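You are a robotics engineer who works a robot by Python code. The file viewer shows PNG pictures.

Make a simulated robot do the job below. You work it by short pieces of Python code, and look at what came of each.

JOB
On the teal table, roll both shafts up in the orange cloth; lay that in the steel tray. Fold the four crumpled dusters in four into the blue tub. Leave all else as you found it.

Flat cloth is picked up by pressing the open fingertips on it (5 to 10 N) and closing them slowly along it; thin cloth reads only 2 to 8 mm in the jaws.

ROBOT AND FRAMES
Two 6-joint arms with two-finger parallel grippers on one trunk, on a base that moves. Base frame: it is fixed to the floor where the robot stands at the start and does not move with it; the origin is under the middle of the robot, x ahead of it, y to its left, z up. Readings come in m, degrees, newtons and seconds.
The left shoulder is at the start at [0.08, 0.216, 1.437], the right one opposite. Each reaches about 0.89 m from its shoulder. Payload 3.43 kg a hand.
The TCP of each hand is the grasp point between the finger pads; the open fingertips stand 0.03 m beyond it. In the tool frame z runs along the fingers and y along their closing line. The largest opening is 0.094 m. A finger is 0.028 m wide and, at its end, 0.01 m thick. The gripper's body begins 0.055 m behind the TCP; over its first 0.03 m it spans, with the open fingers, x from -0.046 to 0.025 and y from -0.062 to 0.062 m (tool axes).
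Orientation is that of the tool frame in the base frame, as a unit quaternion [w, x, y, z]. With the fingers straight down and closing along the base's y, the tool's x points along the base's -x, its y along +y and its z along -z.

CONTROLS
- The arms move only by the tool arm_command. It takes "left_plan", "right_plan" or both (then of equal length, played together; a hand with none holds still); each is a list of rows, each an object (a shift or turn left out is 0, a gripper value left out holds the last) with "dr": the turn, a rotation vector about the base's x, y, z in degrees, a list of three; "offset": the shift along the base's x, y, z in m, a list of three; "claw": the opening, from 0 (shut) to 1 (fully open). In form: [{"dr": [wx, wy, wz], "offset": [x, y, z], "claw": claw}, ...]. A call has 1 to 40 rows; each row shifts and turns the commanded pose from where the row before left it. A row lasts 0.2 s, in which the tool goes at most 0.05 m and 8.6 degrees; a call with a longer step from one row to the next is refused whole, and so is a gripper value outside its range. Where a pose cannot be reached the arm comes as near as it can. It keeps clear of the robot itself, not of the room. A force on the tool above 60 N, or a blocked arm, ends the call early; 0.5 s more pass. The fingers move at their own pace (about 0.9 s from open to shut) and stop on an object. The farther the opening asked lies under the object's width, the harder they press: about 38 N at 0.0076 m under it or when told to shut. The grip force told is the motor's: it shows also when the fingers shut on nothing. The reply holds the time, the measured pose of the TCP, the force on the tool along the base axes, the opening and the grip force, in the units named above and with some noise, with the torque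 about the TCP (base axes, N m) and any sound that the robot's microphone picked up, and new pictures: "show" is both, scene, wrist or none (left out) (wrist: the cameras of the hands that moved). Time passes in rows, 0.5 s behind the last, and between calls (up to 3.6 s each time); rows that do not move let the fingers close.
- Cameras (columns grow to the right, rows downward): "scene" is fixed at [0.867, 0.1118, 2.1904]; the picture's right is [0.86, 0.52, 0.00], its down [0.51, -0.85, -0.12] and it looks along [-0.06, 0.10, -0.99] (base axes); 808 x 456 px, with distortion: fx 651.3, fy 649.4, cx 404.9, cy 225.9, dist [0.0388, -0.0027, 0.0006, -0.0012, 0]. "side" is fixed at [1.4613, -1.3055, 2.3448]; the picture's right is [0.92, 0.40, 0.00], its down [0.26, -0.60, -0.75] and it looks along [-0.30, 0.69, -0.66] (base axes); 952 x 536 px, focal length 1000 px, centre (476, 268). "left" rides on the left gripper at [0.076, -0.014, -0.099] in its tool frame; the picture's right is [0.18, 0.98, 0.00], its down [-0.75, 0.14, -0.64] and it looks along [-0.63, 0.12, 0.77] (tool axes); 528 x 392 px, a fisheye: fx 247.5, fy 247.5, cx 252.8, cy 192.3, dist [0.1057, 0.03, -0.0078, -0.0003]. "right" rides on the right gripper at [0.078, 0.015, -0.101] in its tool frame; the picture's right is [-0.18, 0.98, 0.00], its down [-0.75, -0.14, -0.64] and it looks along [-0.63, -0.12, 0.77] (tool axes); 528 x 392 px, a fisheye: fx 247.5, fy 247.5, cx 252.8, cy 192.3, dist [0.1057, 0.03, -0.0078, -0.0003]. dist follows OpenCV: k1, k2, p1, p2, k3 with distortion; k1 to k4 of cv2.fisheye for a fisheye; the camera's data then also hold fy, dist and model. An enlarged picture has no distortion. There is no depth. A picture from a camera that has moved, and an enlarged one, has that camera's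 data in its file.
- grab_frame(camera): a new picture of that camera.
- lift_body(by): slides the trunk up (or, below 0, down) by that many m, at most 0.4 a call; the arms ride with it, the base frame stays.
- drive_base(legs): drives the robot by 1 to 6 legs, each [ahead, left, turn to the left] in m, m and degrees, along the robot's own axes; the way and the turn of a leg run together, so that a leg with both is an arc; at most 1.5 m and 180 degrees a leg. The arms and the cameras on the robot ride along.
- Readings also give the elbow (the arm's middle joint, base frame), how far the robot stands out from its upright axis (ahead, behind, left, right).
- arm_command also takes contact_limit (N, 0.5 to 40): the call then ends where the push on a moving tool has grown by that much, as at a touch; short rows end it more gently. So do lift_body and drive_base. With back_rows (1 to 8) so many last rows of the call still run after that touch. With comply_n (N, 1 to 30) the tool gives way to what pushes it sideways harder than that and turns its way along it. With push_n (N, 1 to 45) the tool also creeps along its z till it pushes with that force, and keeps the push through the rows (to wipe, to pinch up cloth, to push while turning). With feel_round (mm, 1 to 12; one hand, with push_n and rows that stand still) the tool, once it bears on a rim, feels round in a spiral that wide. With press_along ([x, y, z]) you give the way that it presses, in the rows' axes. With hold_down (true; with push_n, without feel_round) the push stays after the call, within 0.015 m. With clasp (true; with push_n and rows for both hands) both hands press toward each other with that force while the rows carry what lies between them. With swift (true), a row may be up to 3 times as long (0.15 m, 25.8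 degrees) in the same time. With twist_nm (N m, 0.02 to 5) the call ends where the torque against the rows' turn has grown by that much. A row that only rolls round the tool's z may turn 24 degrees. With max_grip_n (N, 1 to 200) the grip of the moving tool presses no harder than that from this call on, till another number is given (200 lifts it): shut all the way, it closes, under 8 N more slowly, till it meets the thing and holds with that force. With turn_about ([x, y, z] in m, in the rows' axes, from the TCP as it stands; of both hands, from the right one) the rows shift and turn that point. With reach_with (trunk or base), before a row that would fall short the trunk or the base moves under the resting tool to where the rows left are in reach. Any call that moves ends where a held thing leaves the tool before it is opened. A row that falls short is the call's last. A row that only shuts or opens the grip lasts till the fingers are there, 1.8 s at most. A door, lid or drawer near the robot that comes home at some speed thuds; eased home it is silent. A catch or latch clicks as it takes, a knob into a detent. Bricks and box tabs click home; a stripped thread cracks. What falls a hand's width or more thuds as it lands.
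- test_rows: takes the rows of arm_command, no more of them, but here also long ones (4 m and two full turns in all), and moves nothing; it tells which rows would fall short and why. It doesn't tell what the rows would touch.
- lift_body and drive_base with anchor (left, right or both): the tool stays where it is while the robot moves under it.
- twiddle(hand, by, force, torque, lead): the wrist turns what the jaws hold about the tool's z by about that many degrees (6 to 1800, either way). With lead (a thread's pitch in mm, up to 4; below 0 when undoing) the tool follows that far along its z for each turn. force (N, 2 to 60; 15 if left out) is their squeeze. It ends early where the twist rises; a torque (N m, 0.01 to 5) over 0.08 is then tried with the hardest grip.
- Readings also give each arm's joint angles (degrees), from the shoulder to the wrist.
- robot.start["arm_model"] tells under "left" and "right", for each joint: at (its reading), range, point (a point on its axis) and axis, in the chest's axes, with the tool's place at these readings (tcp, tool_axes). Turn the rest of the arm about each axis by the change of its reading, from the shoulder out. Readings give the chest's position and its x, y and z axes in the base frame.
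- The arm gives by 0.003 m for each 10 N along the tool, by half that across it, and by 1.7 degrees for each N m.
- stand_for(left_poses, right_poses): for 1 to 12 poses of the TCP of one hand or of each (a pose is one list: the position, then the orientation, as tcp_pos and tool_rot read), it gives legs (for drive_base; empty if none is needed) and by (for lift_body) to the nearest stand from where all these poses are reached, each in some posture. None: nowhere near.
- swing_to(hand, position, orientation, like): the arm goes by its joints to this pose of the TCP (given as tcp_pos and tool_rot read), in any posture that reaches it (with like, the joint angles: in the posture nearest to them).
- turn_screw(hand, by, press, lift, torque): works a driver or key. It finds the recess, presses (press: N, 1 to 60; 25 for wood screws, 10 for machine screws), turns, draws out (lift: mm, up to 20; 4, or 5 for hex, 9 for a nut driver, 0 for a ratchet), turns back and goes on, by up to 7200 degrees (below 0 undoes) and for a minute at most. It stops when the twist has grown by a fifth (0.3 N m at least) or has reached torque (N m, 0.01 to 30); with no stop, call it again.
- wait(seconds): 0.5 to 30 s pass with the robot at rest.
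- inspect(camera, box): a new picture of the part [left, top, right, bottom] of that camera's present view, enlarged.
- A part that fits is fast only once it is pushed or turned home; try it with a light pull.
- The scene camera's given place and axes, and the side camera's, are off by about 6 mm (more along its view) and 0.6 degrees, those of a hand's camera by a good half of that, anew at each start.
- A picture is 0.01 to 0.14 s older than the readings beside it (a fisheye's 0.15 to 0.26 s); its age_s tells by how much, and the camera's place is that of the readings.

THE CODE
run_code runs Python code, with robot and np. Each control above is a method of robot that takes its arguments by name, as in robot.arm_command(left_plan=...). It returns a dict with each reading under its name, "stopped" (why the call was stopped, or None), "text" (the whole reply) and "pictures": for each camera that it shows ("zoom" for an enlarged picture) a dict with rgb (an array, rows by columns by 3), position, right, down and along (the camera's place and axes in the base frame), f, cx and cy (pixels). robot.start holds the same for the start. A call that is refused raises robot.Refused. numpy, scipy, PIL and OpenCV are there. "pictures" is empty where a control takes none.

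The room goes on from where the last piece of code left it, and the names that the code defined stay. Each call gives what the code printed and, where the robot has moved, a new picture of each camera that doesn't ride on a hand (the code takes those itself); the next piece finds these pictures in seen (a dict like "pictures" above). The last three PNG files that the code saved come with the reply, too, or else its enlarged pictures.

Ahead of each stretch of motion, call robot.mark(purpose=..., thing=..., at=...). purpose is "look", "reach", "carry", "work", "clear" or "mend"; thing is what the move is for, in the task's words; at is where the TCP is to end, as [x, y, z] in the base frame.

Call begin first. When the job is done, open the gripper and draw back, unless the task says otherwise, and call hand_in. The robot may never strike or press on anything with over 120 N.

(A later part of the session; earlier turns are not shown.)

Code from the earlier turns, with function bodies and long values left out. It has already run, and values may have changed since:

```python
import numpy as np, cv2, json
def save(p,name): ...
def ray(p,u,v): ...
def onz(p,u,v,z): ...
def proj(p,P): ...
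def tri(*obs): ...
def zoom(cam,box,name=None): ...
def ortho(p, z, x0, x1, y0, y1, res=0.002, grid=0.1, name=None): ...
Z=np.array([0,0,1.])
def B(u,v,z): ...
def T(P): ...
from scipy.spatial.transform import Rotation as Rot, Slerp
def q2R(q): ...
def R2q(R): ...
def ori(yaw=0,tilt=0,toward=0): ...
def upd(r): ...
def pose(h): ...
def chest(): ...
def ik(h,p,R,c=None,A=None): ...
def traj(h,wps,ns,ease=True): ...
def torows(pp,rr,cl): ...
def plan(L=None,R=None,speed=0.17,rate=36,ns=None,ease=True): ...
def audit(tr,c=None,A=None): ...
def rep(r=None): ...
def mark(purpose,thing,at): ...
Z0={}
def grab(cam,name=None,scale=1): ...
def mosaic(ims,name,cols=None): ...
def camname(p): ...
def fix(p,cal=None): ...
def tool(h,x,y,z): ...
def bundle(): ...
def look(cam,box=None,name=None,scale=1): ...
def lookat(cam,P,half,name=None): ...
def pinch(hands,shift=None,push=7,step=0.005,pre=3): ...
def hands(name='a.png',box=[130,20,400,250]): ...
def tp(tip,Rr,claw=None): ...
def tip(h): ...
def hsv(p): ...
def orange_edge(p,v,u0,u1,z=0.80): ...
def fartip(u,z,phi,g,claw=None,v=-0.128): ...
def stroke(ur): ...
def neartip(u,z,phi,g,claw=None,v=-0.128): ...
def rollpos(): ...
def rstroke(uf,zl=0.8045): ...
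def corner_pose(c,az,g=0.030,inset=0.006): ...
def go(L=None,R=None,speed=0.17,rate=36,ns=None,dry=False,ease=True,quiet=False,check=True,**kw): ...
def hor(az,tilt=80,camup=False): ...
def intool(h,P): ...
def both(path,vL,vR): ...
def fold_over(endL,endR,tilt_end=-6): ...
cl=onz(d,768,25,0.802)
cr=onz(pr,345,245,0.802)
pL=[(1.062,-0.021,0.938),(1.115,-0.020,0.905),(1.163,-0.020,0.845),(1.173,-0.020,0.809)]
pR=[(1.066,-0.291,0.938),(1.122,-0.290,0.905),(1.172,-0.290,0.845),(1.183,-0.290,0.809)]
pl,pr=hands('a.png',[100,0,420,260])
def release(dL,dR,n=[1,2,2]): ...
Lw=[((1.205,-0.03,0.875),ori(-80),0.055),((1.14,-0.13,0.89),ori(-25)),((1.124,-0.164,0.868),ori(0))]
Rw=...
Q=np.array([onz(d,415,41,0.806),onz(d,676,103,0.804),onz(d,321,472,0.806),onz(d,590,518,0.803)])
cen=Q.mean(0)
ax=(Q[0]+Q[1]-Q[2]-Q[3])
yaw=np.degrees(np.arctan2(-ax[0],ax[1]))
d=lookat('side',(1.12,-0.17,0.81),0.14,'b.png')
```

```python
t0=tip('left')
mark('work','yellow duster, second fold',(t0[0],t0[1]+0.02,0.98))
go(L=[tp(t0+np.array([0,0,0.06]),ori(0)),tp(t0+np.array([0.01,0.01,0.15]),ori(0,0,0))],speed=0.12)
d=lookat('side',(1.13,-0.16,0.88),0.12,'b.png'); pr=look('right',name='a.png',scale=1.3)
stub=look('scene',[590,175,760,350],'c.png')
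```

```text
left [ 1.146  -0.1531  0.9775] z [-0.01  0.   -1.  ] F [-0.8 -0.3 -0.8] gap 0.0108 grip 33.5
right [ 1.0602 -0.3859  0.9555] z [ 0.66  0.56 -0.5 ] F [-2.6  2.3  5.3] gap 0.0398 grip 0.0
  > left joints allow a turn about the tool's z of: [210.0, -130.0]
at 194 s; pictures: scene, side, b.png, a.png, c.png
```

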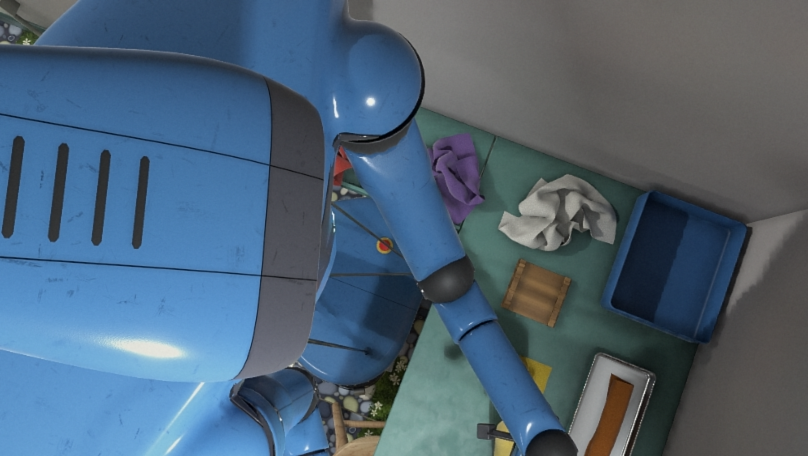

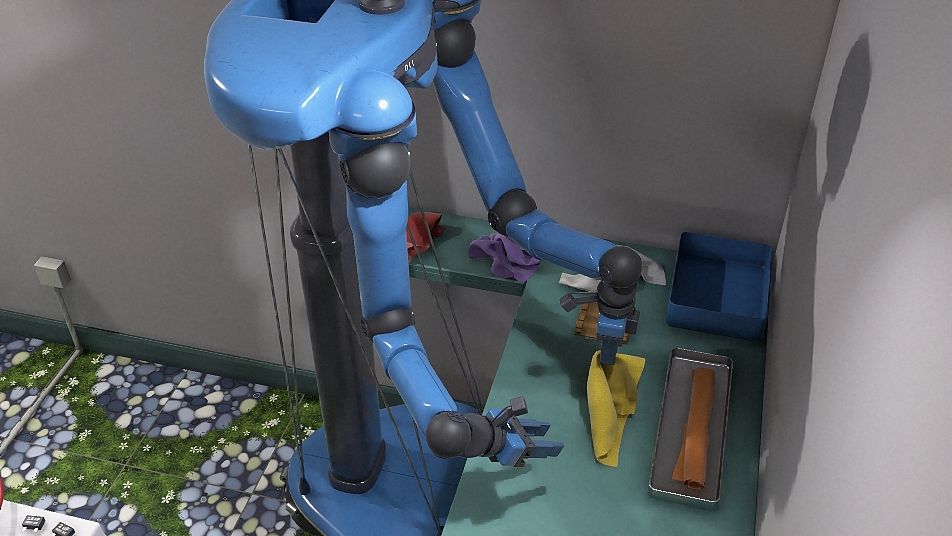

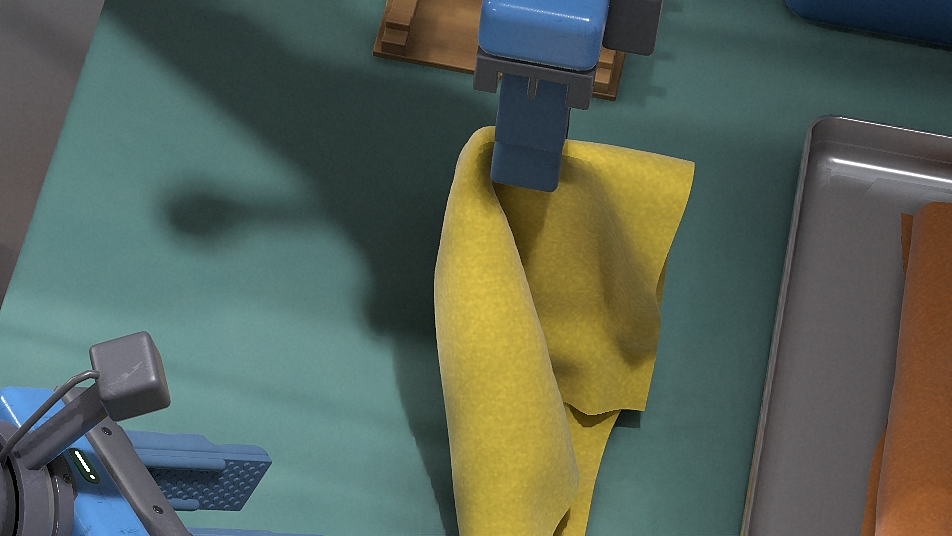

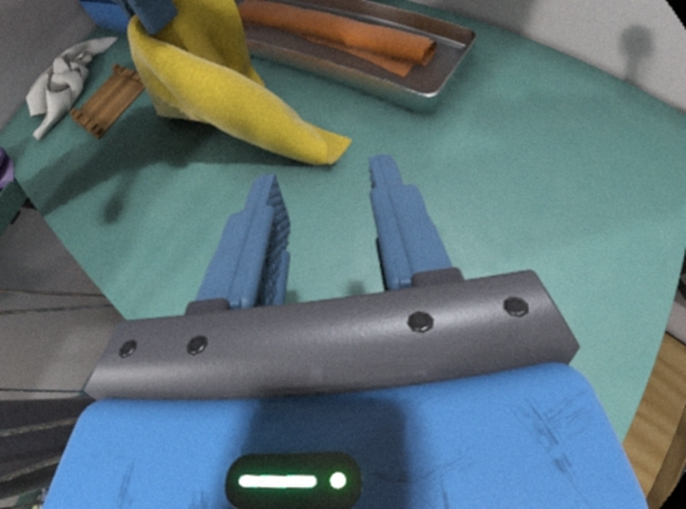

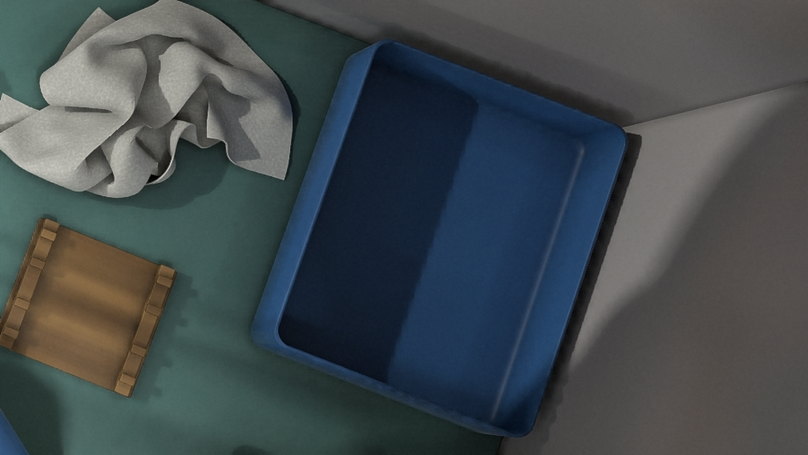

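```python
pl=look('left',[100,0,420,260]); pr=look('right',[60,0,300,150]); mosaic([pl,pr],'a.png')
d=lookat('side',(1.14,-0.2,0.86),0.12,'b.png')
dt=fix(Z0['d_tub'])
for n,a,b in [('near-left',(385,44),(318,56)),('far-left',(622,132),(686,108)),('far-right',(528,432),(667,404)),('near-right',(280,338),(272,337))]: print(n,tri((stub,*a),(dt,*b)))
```

```text
a.png tile 528 528
near-left (array([1.2467, 0.3723, 0.8649]), np.float64(0.002687822124940956))
far-left (array([1.4472, 0.3757, 0.8639]), np.float64(0.0016758157391071808))
far-right (array([1.448 , 0.1261, 0.8674]), np.float64(0.0005930734263596033))
near-right (array([1.246 , 0.1236, 0.8697]), np.float64(0.0014190370139250767))
at 194 s; pictures: a.png, b.png
```

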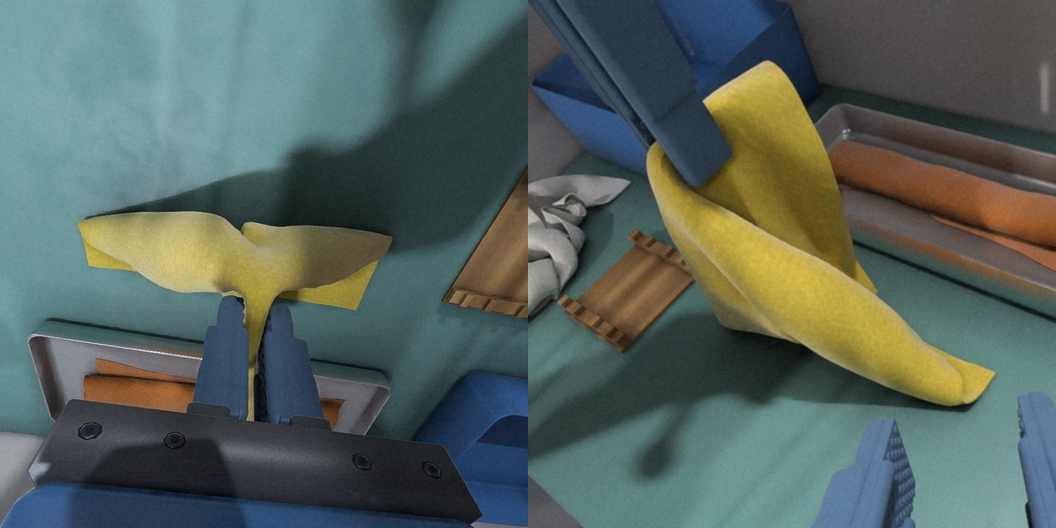

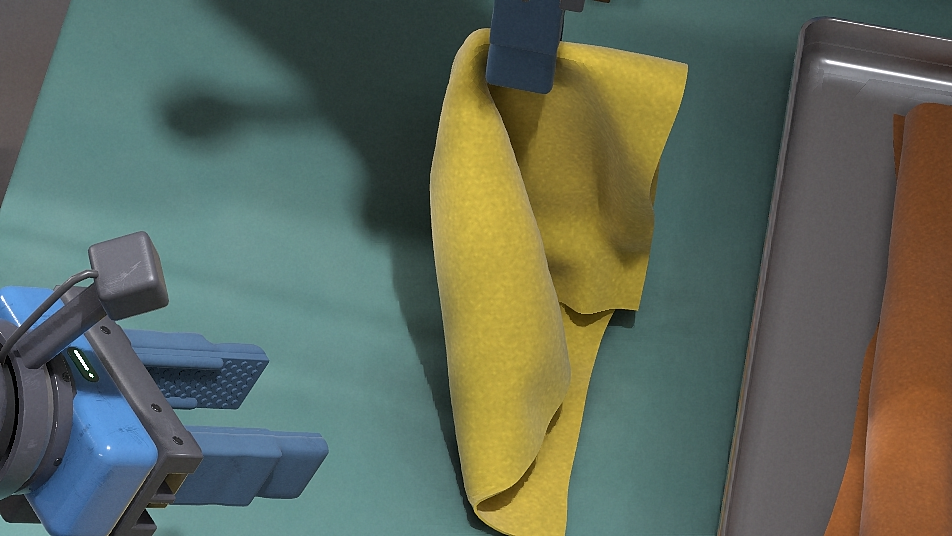

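```python
print(tri((d,478,505),(pr,437,402)),tri((d,637,310),(pr,348,290)))
mark('mend','yellow duster',(1.015,-0.16,0.86))
go(L=[tp((1.08,-0.158,0.905),ori(-5)),tp((1.015,-0.16,0.835),ori(-10))],speed=0.13,quiet=True)
go(L=[(None,None,0.04),((1.03,-0.14,0.895),ori(-25)),((1.12,-0.05,0.90),ori(-45))],ns=[2,2,4])
d=lookat('side',(1.10,-0.17,0.81),0.14,'b.png'); s=lookat('scene',(1.10,-0.10,0.81),0.16,'a.png')
```

```text
(array([ 1.1582, -0.2915,  0.8123]), np.float64(0.0015520492132115934)) (array([ 1.2102, -0.1658,  0.8169]), np.float64(0.0005261448646790129))
left [ 1.1208 -0.0506  0.9005] z [-0.01  0.   -1.  ] F [-0.2 -1.1  0.7] gap 0.0398 grip 0.2
right [ 1.0602 -0.3863  0.9551] z [ 0.66  0.56 -0.5 ] F [-2.3  2.3  5.3] gap 0.0398 grip 0.0
  > left joints allow a turn about the tool's z of: [150.0, -180.0]
at 199 s; pictures: scene, side, b.png, a.png
```

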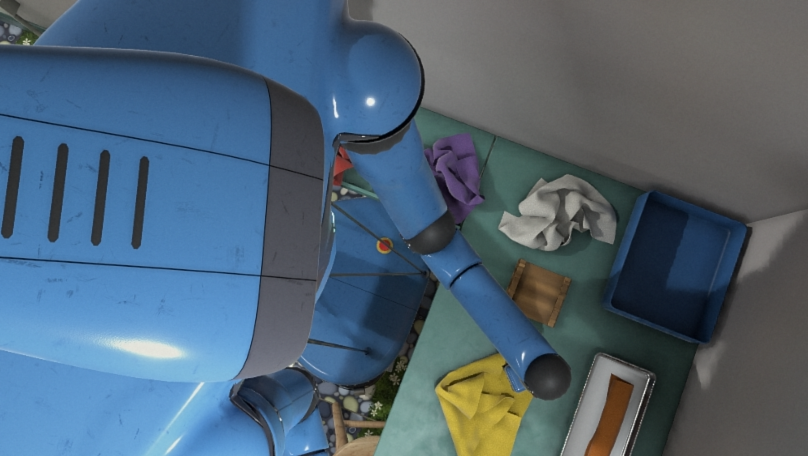

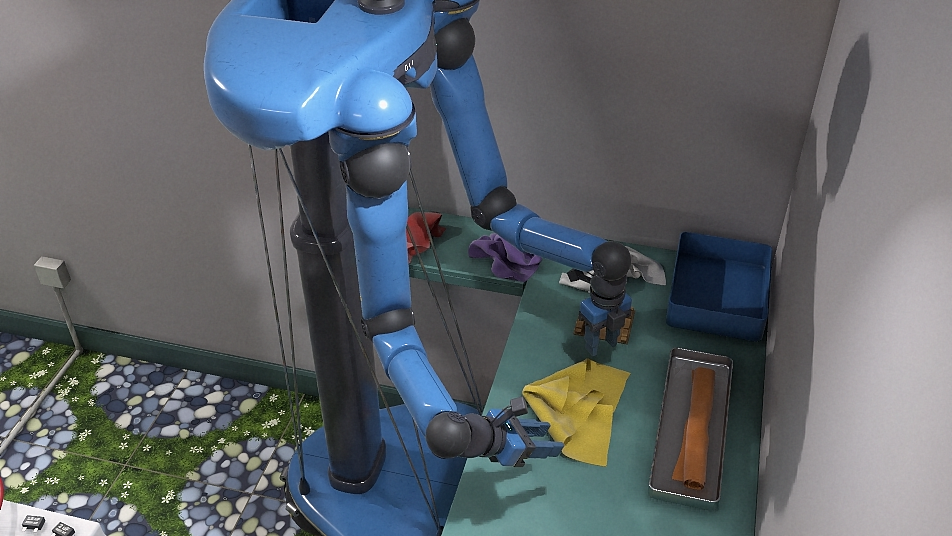

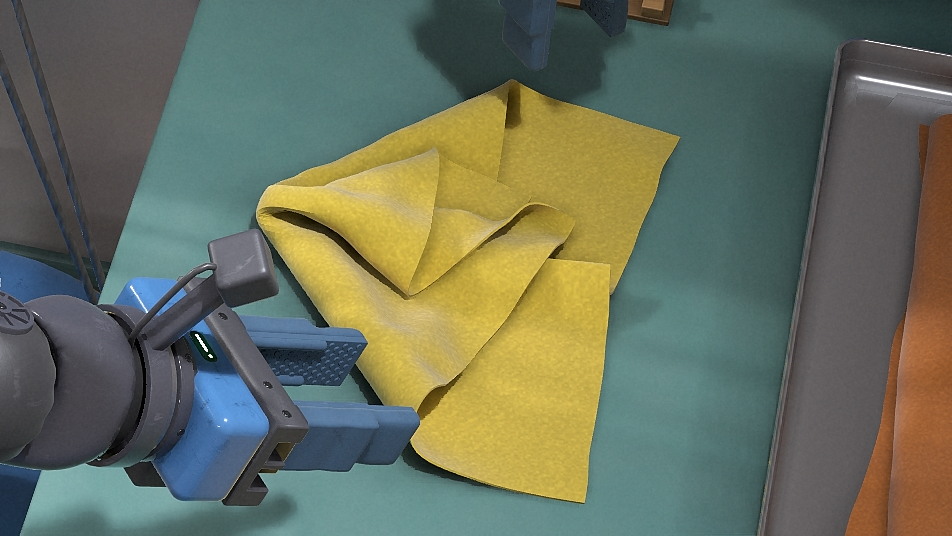

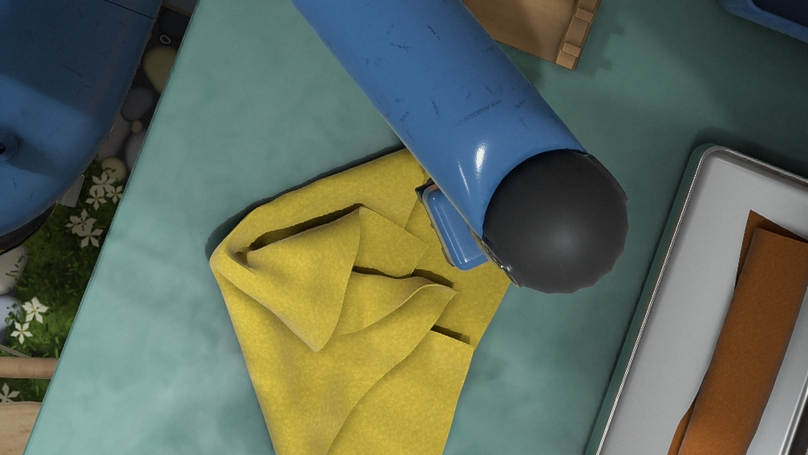

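```python
def diag(p,c,a,b,z=0.802):
    C=onz(p,*c,z); A=onz(p,*a,z)-C; Bv=onz(p,*b,z)-C; dv=A/np.linalg.norm(A)+Bv/np.linalg.norm(Bv); dv/=np.linalg.norm(dv)
    return C,dv,np.degrees(np.arctan2(dv[1],dv[0]))
def yaw_for(az,near):
    """yaw with closing line along azimuth az, nearest to 'near'"""
    y=az-90; return y+180*np.round((near-y)/180)
cL,dL,aL=diag(d,(680,137),(620,115),(655,195)); cR,dR,aR=diag(d,(585,503),(520,490),(595,410)); print(cL,aL,cR,aR)
G=0.036; DEP=0.030
pL=cL+dL*(DEP-G/2); pR=cR+dR*(DEP-G/2); yL=yaw_for(aL,-45); yR=yaw_for(aR,-135); print(yL,yR)
mark('mend','yellow duster, two corners',(pL[0],pL[1],0.835))
Lw=[((pL[0]-0.02,pL[1],0.89),ori(yL),G),((pL[0],pL[1],0.862),),((pL[0],pL[1],0.835),)]
Rw=[((pR[0]-0.04,pR[1]-0.03,0.915),ori(yR,22,40),G),((pR[0],pR[1],0.862),ori(yR)),((pR[0],pR[1],0.835),)]
go(Lw,Rw,speed=[0.16,0.12,0.07],rate=42,quiet=True)
pl,pr=hands('a.png',[150,40,370,230])
pinch(['left','right'],{'left':dL*0.015,'right':dR*0.015},push=8)
pl,pr=hands('b.png',[170,60,340,200])
```

```text
[ 1.1882 -0.0433  0.802 ] -146.08470774280826 [ 1.1771 -0.2976  0.802 ] 137.2100297153468
-56.08470774280826 -132.7899702846532
a.png tile 528 528
left [ 1.1668 -0.0584  0.8316] z [ 0.01 -0.   -1.  ] F [3.5 2.4 8.8] gap 0.0 grip 4.9
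right [ 1.1579 -0.2794  0.8314] z [ 0.01  0.   -1.  ] F [ 0.5 -0.5  7.6] gap 0.002 grip 25.1
  > left joints allow a turn about the tool's z of: [140.0, -190.0]
  > right joints allow a turn about the tool's z of: [40.0, -300.0]
b.png tile 528 528
at 205 s; pictures: scene, side, a.png, b.png
```

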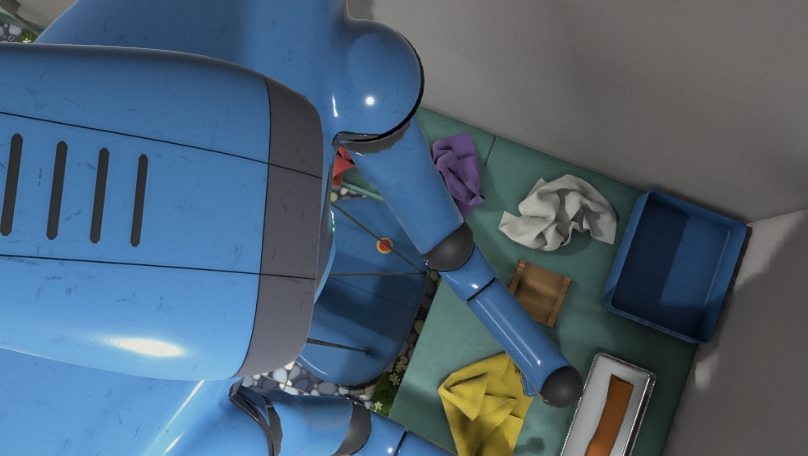

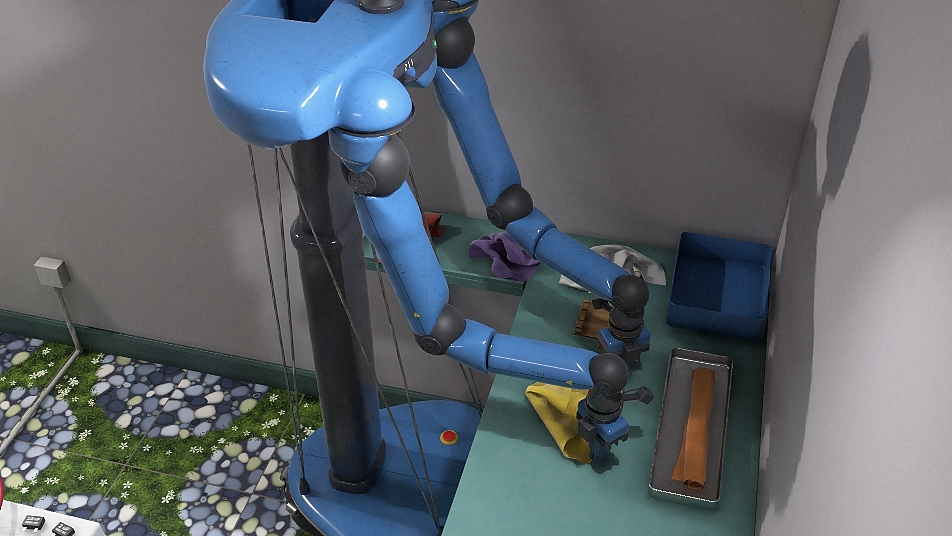

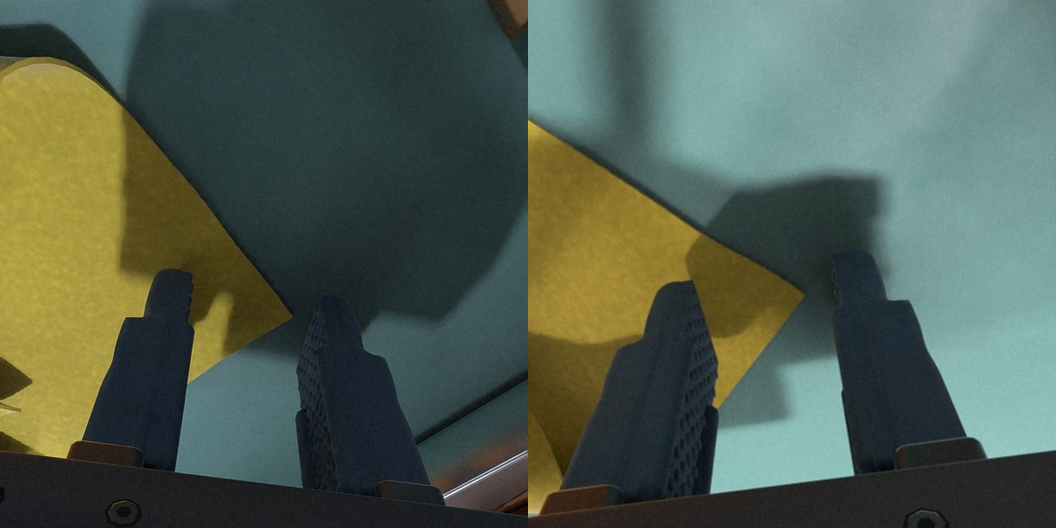

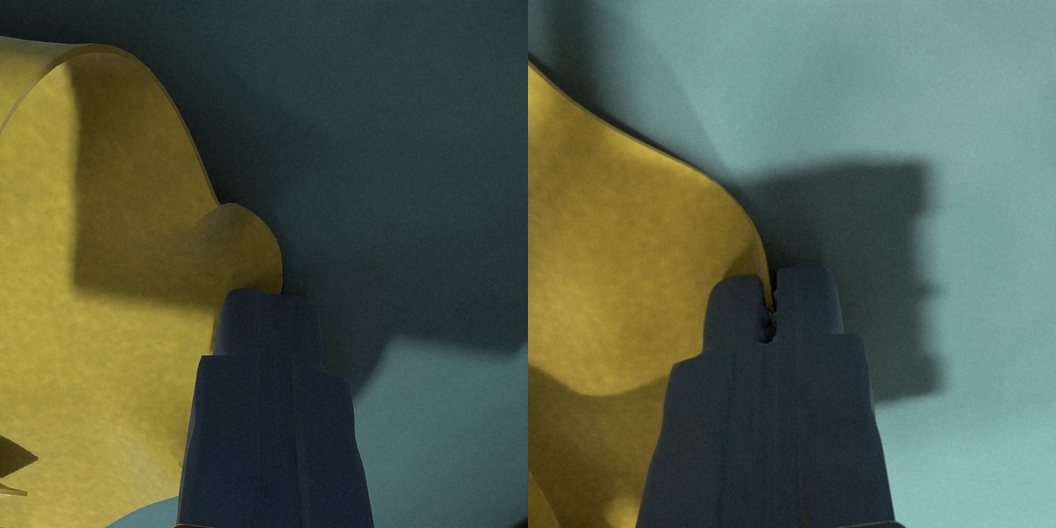

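```python
p0=pose('left')[0]
mark('mend','yellow duster, left corner',(p0[0],p0[1],0.85))
go(L=[(p0+np.array([0,0,0.012]),),(p0+np.array([0,0,0.022]),None,0.032)],ns=[1,3])
pl=look('left',[150,20,370,230],'a.png')
```

```text
left [ 1.1649 -0.0579  0.8498] z [-0. -0. -1.] F [-0.4 -0.7 -0.7] gap 0.0319 grip 0.0
right [ 1.1579 -0.2795  0.8314] z [ 0.01  0.   -1.  ] F [ 0.1 -0.   8.2] gap 0.002 grip 25.1
  > left joints allow a turn about the tool's z of: [140.0, -190.0]
at 206 s; pictures: scene, side, a.png
```

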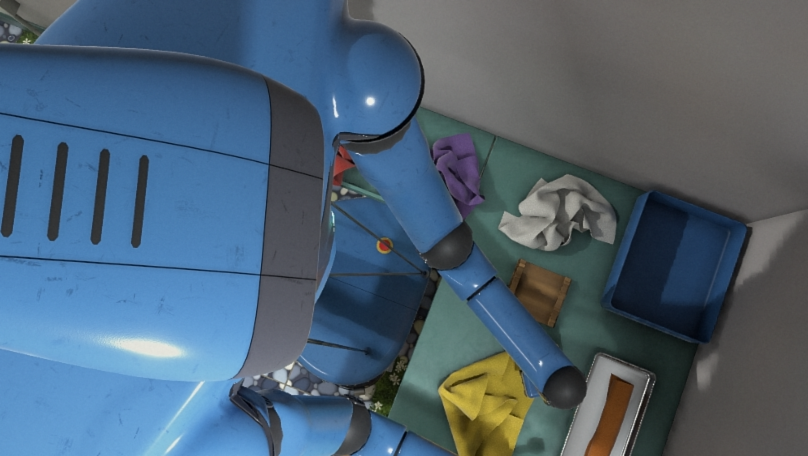

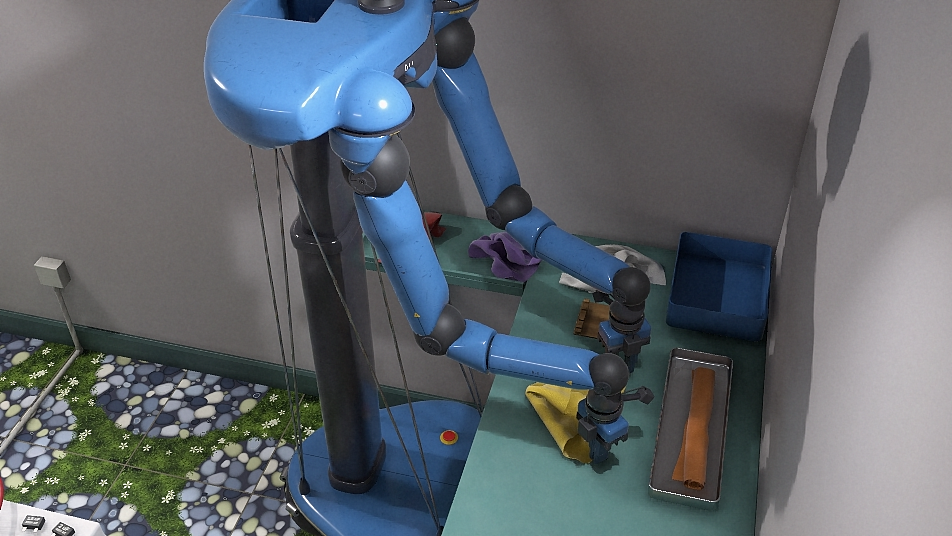

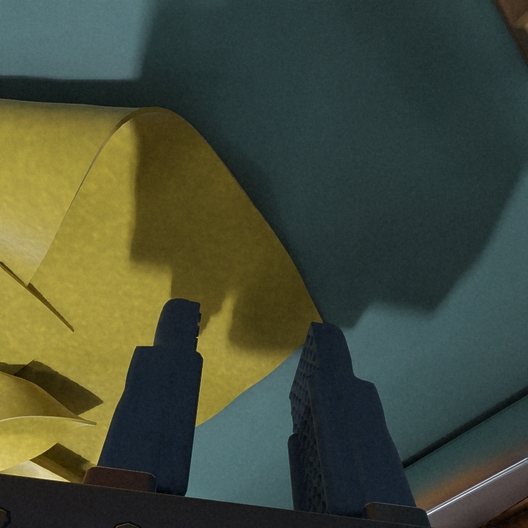

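```python
cL,dL,aL=diag(pl,(329,332),(280,250),(235,398)); print(cL,aL)
pL=cL+dL*(0.009+0.016)
go(L=[((pL[0],pL[1],0.835),ori(yaw_for(aL,-55)))],speed=0.05,quiet=True)
pinch(['left'],{'left':dL*0.004},push=8)
pl=look('left',[170,60,340,200],'a.png')
```

```text
[ 1.1859 -0.0397  0.802 ] -143.69316334269556
left [ 1.1639 -0.057   0.8315] z [ 0.  0. -1.] F [1.5 0.3 7.3] gap 0.0022 grip 15.4
right [ 1.1577 -0.2793  0.8314] z [ 0.01  0.   -1.  ] F [0.2 0.3 7.9] gap 0.002 grip 24.2
  > left joints allow a turn about the tool's z of: [140.0, -190.0]
at 214 s; pictures: scene, side, a.png
```

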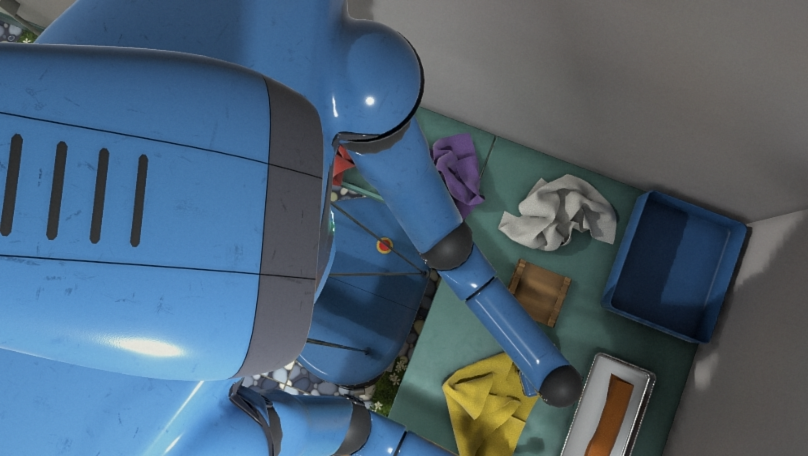

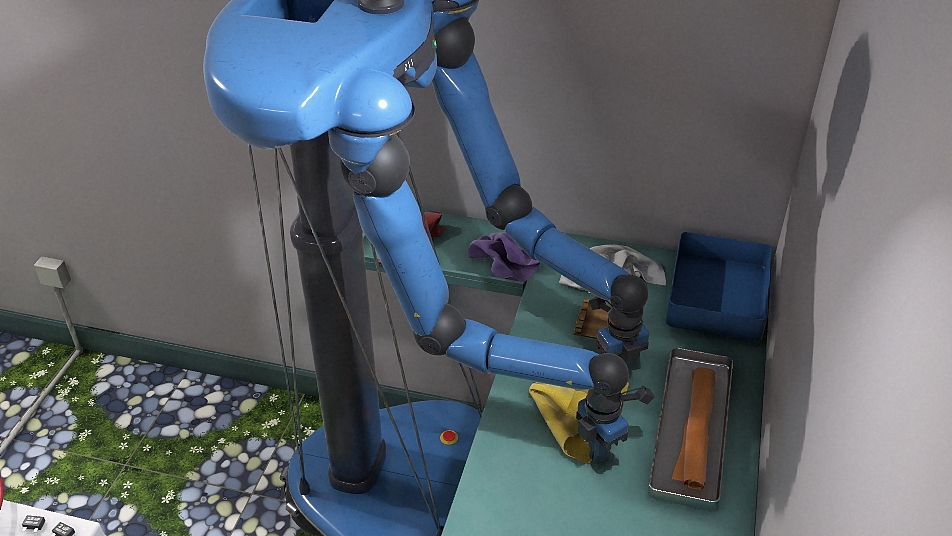

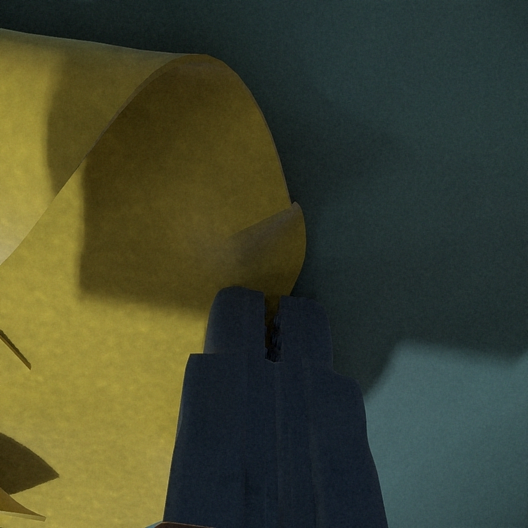

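```python
def cur(h,yaw,fwd,inw):
    return Rot.from_euler('y',-fwd,degrees=True)*ori(yaw,inw,-90 if h=='left' else 90)
vc=-0.165; W=0.245
Lw=[tp((1.155,-0.052,0.89),cur('left',-68,10,6)),tp((1.17,vc+W/2-0.003,1.01),cur('left',-85,32,16)),tp((1.19,vc+W/2,1.105),cur('left',-90,46,22))]
Rw=[tp((1.153,-0.283,0.89),cur('right',-118,10,6)),tp((1.17,vc-W/2+0.003,1.01),cur('right',-96,32,16)),tp((1.19,vc-W/2,1.105),cur('right',-90,46,22))]
mark('mend','yellow duster',Lw[-1][0])
go(Lw,Rw,speed=[0.13,0.17,0.15])
d=lookat('side',(1.19,-0.16,0.98),0.2,'a.png'); pl,pr=hands('b.png',[60,0,460,260])
```

```text
left [ 1.1686 -0.0321  1.1213] z [ 0.67 -0.37 -0.65] F [ 1.   0.5 -0.7] gap 0.0018 grip 13.6
right [ 1.1692 -0.2987  1.1227] z [ 0.66  0.37 -0.65] F [-3.6  0.6  2.5] gap 0.002 grip 25.0
  > left joints allow a turn about the tool's z of: [90.0, -240.0]
  > right joints allow a turn about the tool's z of: [90.0, -250.0]
b.png tile 528 528
at 218 s; pictures: scene, side, a.png, b.png
```

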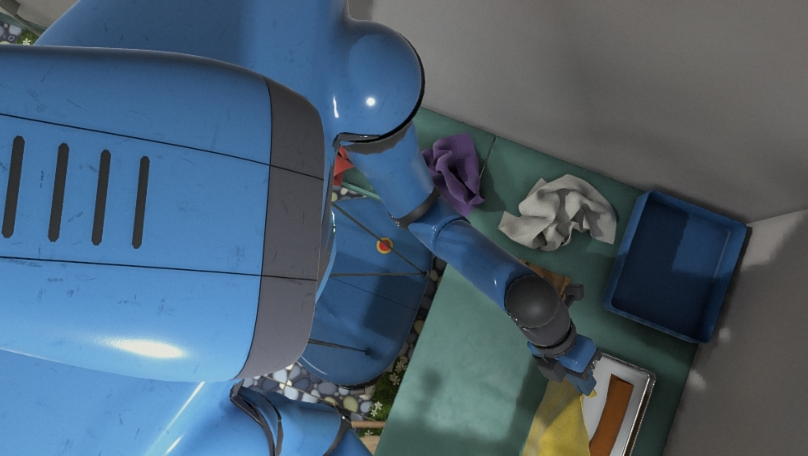

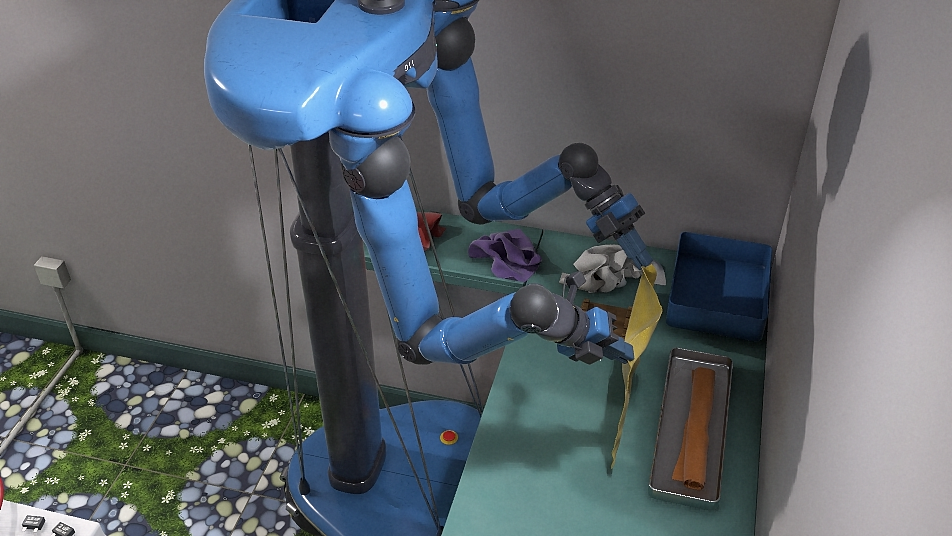

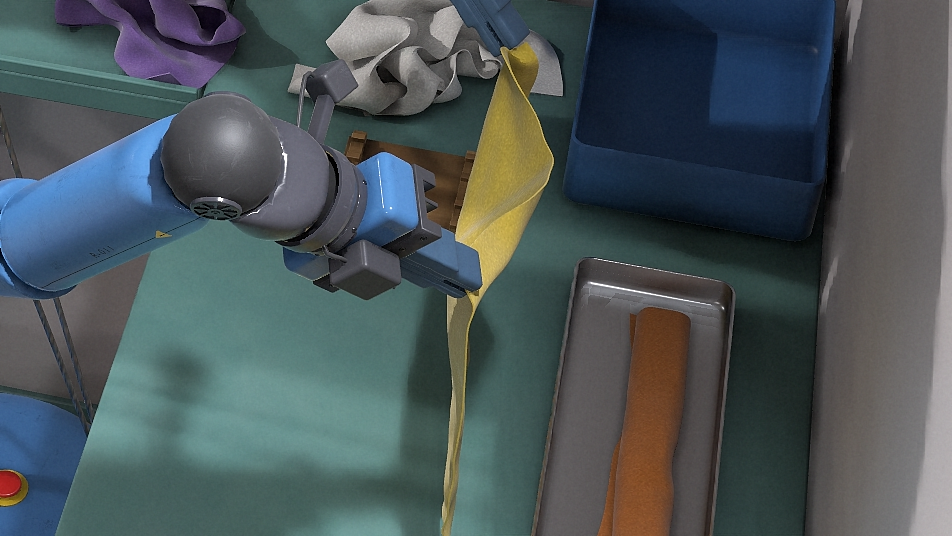

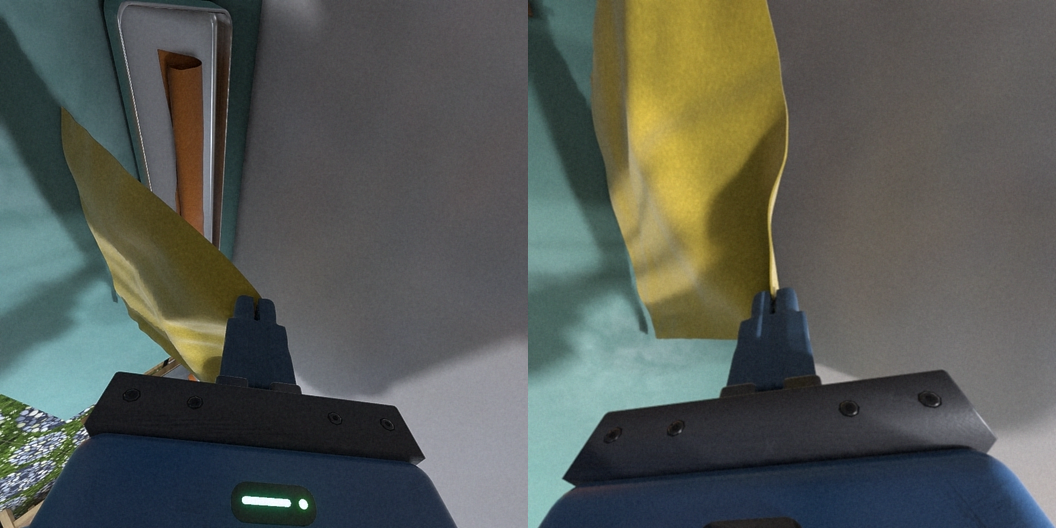

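```python
def laydown(vc,W,yL=-90,yR=-90,inL=22,inR=22,u0=1.19,hang=0.27):
    z0=0.80+hang
    path=[(u0,z0+0.012,45),(u0-0.04,z0-0.032,41),(u0-0.10,z0-0.092,33),(u0-0.155,z0-0.143,24)]
    return [tp((u,vc+W/2,z),cur('left',yL,t,inL)) for u,z,t in path],[tp((u,vc-W/2,z),cur('right',yR,t,inR)) for u,z,t in path]
W=0.255
Lw,Rw=laydown(vc,W)
mark('work','yellow duster',Lw[-1][0])
go(Lw,Rw,speed=0.14)
d=lookat('side',(1.12,-0.18,0.83),0.15,'a.png'); pl,pr=hands('b.png',[60,0,460,260])
```

```text
left [ 1.0227 -0.0254  0.9514] z [ 0.38 -0.38 -0.85] F [ 1.4 -2.2  0.7] gap 0.0018 grip 14.0
right [ 1.0235 -0.3029  0.9513] z [ 0.38  0.37 -0.85] F [-1.7  1.2  3.5] gap 0.002 grip 24.7
  > left joints allow a turn about the tool's z of: [110.0, -230.0]
  > right joints allow a turn about the tool's z of: [110.0, -230.0]
b.png tile 528 528
at 221 s; pictures: scene, side, a.png, b.png
```

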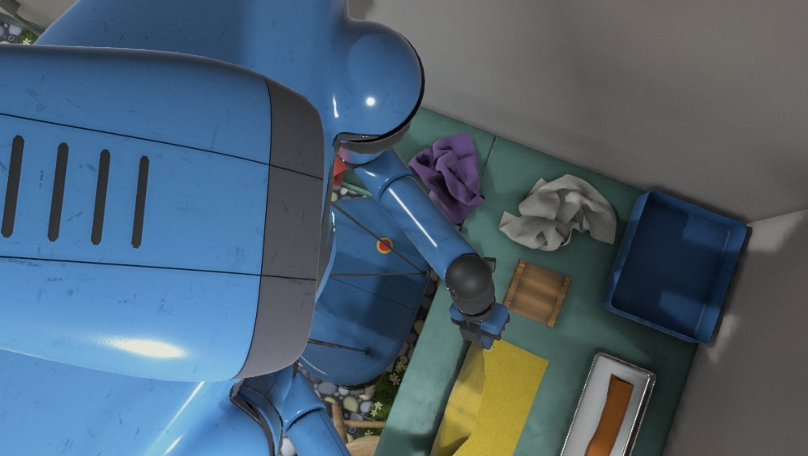

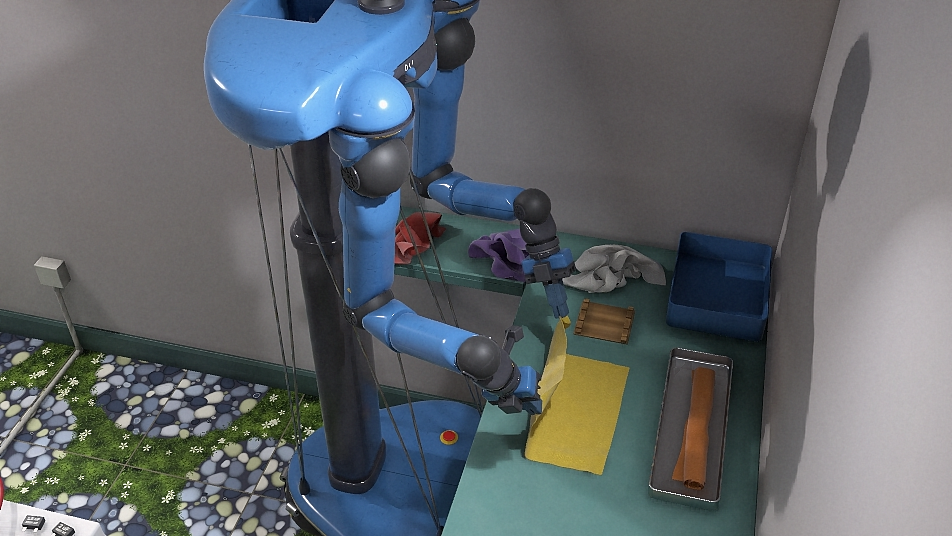

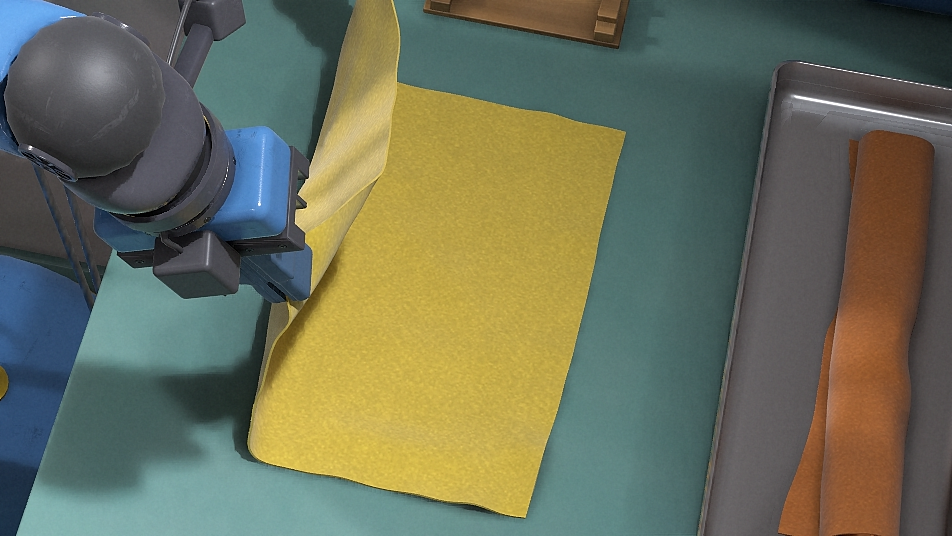

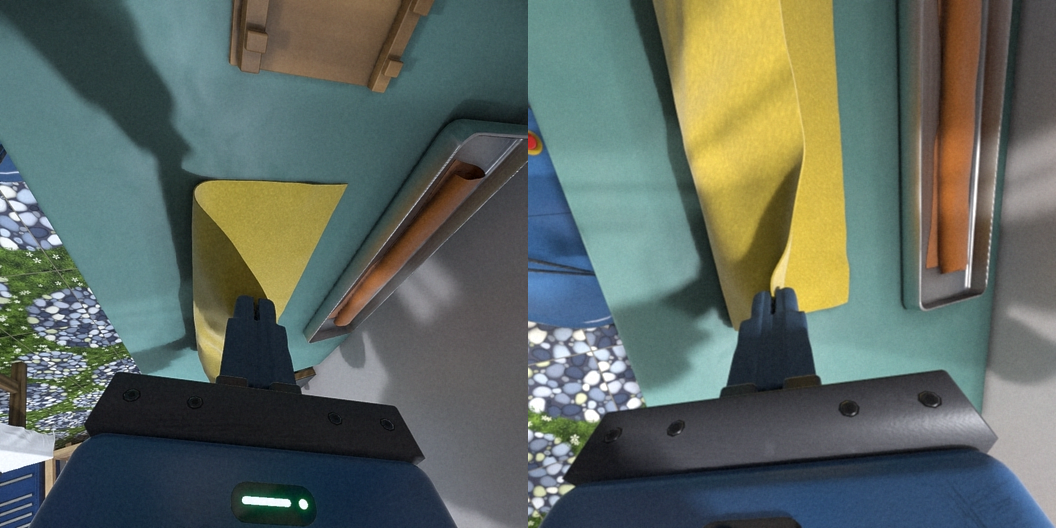

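```python
def fold1(cl,cr,offL,offR,yL,yR,y0L=-90,y0R=-90):
    e=(cl-cr); e[2]=0; e/=np.linalg.norm(e); n=np.array([e[1],-e[0],0])   # n: away from the robot
    out=[]
    for h,c,off,y0,y1,sg in (('left',cl,offL,y0L,yL,-1),('right',cr,offR,y0R,yR,1)):
        end=c-n*off[0]+sg*e*off[1]; t0=tip(h); w=[]
        for f,z,fw,iw,k in ((0.32,0.915,14,18,0.15),(0.70,0.872,4,11,0.55),(0.94,0.828,-3,5,0.9),(1.0,0.808,-4,3,1.0)):
            q=t0+(end-t0)*f; q[2]=z; w.append(tp(q,cur(h,y0+(y1-y0)*k,fw,iw)))
        out.append(w)
    return out
cl=onz(d,626,131,0.802); cr=onz(d,526,518,0.802); print(cl,cr,np.linalg.norm(cl-cr))
Lw,Rw=fold1(cl,cr,(0.026,0.022),(0.020,0.017),-55,-128)
mark('work','yellow duster, first fold',Lw[-1][0])
go(Lw,Rw,speed=[0.13,0.13,0.12,0.07])
pl,pr=hands('a.png',[100,0,420,260])
```

```text
[ 1.184  -0.0277  0.802 ] [ 1.172  -0.3194  0.802 ] 0.2919398167691085
left [ 1.1597 -0.0468  0.8381] z [-0.07 -0.06 -1.  ] F [-0.6 -1.1  1.7] gap 0.0018 grip 13.9
right [ 1.1549 -0.3035  0.8383] z [-0.07  0.05 -1.  ] F [-1.5  1.   2.2] gap 0.002 grip 25.0
  > left joints allow a turn about the tool's z of: [140.0, -200.0]
  > right joints allow a turn about the tool's z of: [50.0, -290.0]
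a.png tile 528 528
at 224 s; pictures: scene, side, a.png
```

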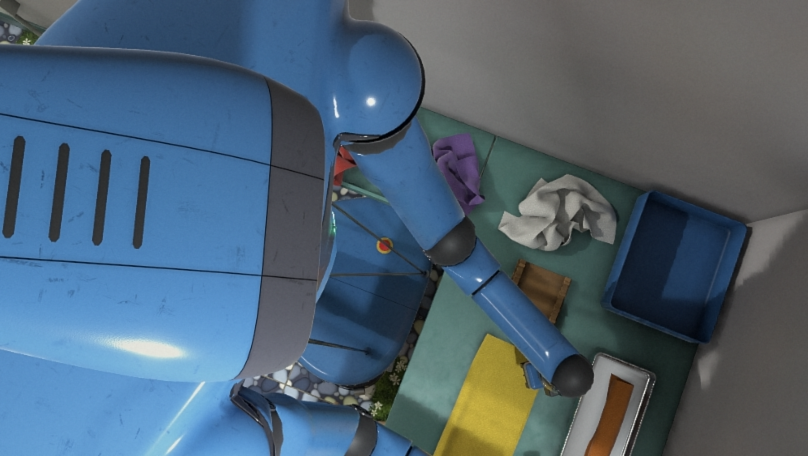

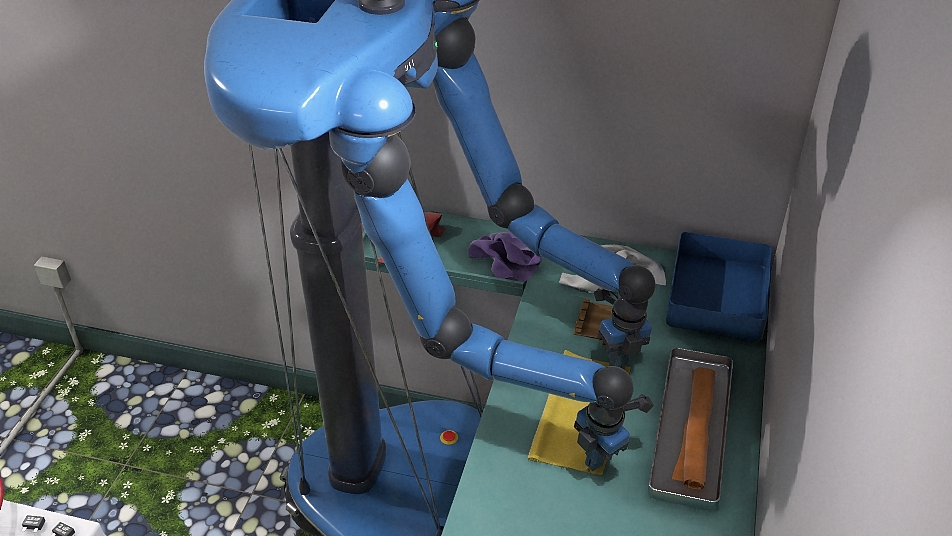

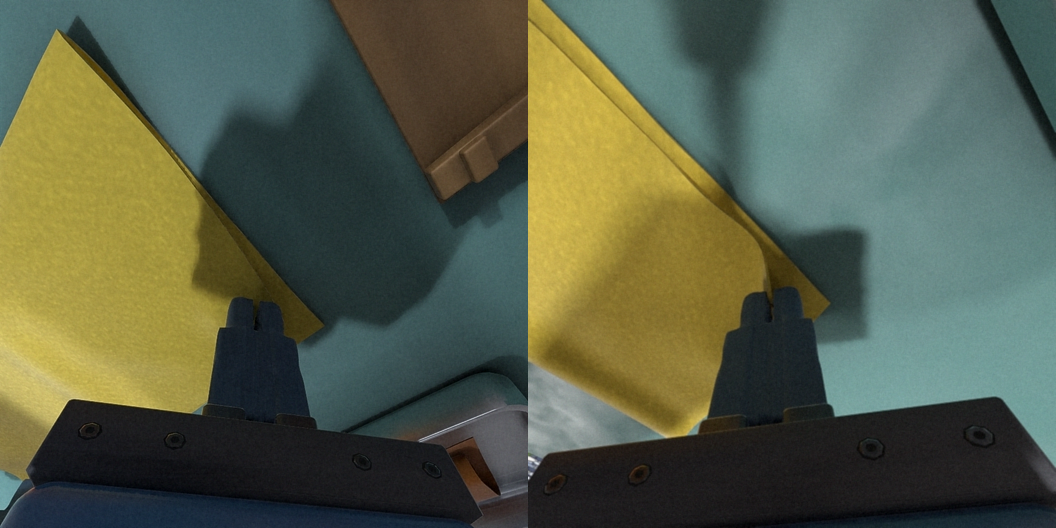

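```python
def release(dL,dR,out=0.030,g=0.026):
    W={}
    for h,dd in (('left',dL),('right',dR)):
        t0=tip(h); Rr=pose(h)[1]; dd=np.array([dd[0],dd[1],0.]); dd/=np.linalg.norm(dd)
        W[h]=[tp(t0+dd*0.003,Rr,g),tp(t0+dd*0.013+Z*0.001,Rr),tp(t0+dd*out+Z*0.006,Rr)]
    return W['left'],W['right']
Lw,Rw=release((1,0.8),(1,-1))
mark('clear','yellow duster',Lw[-1][0])
go(Lw,Rw,ns=[1,2,2],quiet=True)
Lw=[((1.185,-0.02,0.872),ori(-60),0.05),((1.13,0.05,0.90),ori(-80)),((1.08,0.09,0.905),ori(-90))]
Rw=[((1.172,-0.325,0.872),ori(-110),0.034),((1.13,-0.32,0.885),ori(-55)),((1.10,-0.30,0.868),ori(-3))]
mark('reach','yellow duster, end of the strip',(1.10,-0.295,0.835))
go(Lw,Rw,speed=0.16,rate=42)
d=lookat('side',(1.10,-0.19,0.81),0.14,'b.png'); pr=look('right',[60,0,460,260],'a.png')
```

```text
left [1.0795 0.0898 0.905 ] z [ 0.  0. -1.] F [ 0.1 -1.   0.9] gap 0.0497 grip 0.0
right [ 1.1    -0.3     0.8682] z [ 0. -0. -1.] F [ 0.5 -0.2  2.4] gap 0.0339 grip 0.1
  > left joints allow a turn about the tool's z of: [90.0, -240.0]
  > right joints allow a turn about the tool's z of: [170.0, -160.0]
at 229 s; pictures: scene, side, b.png, a.png
```

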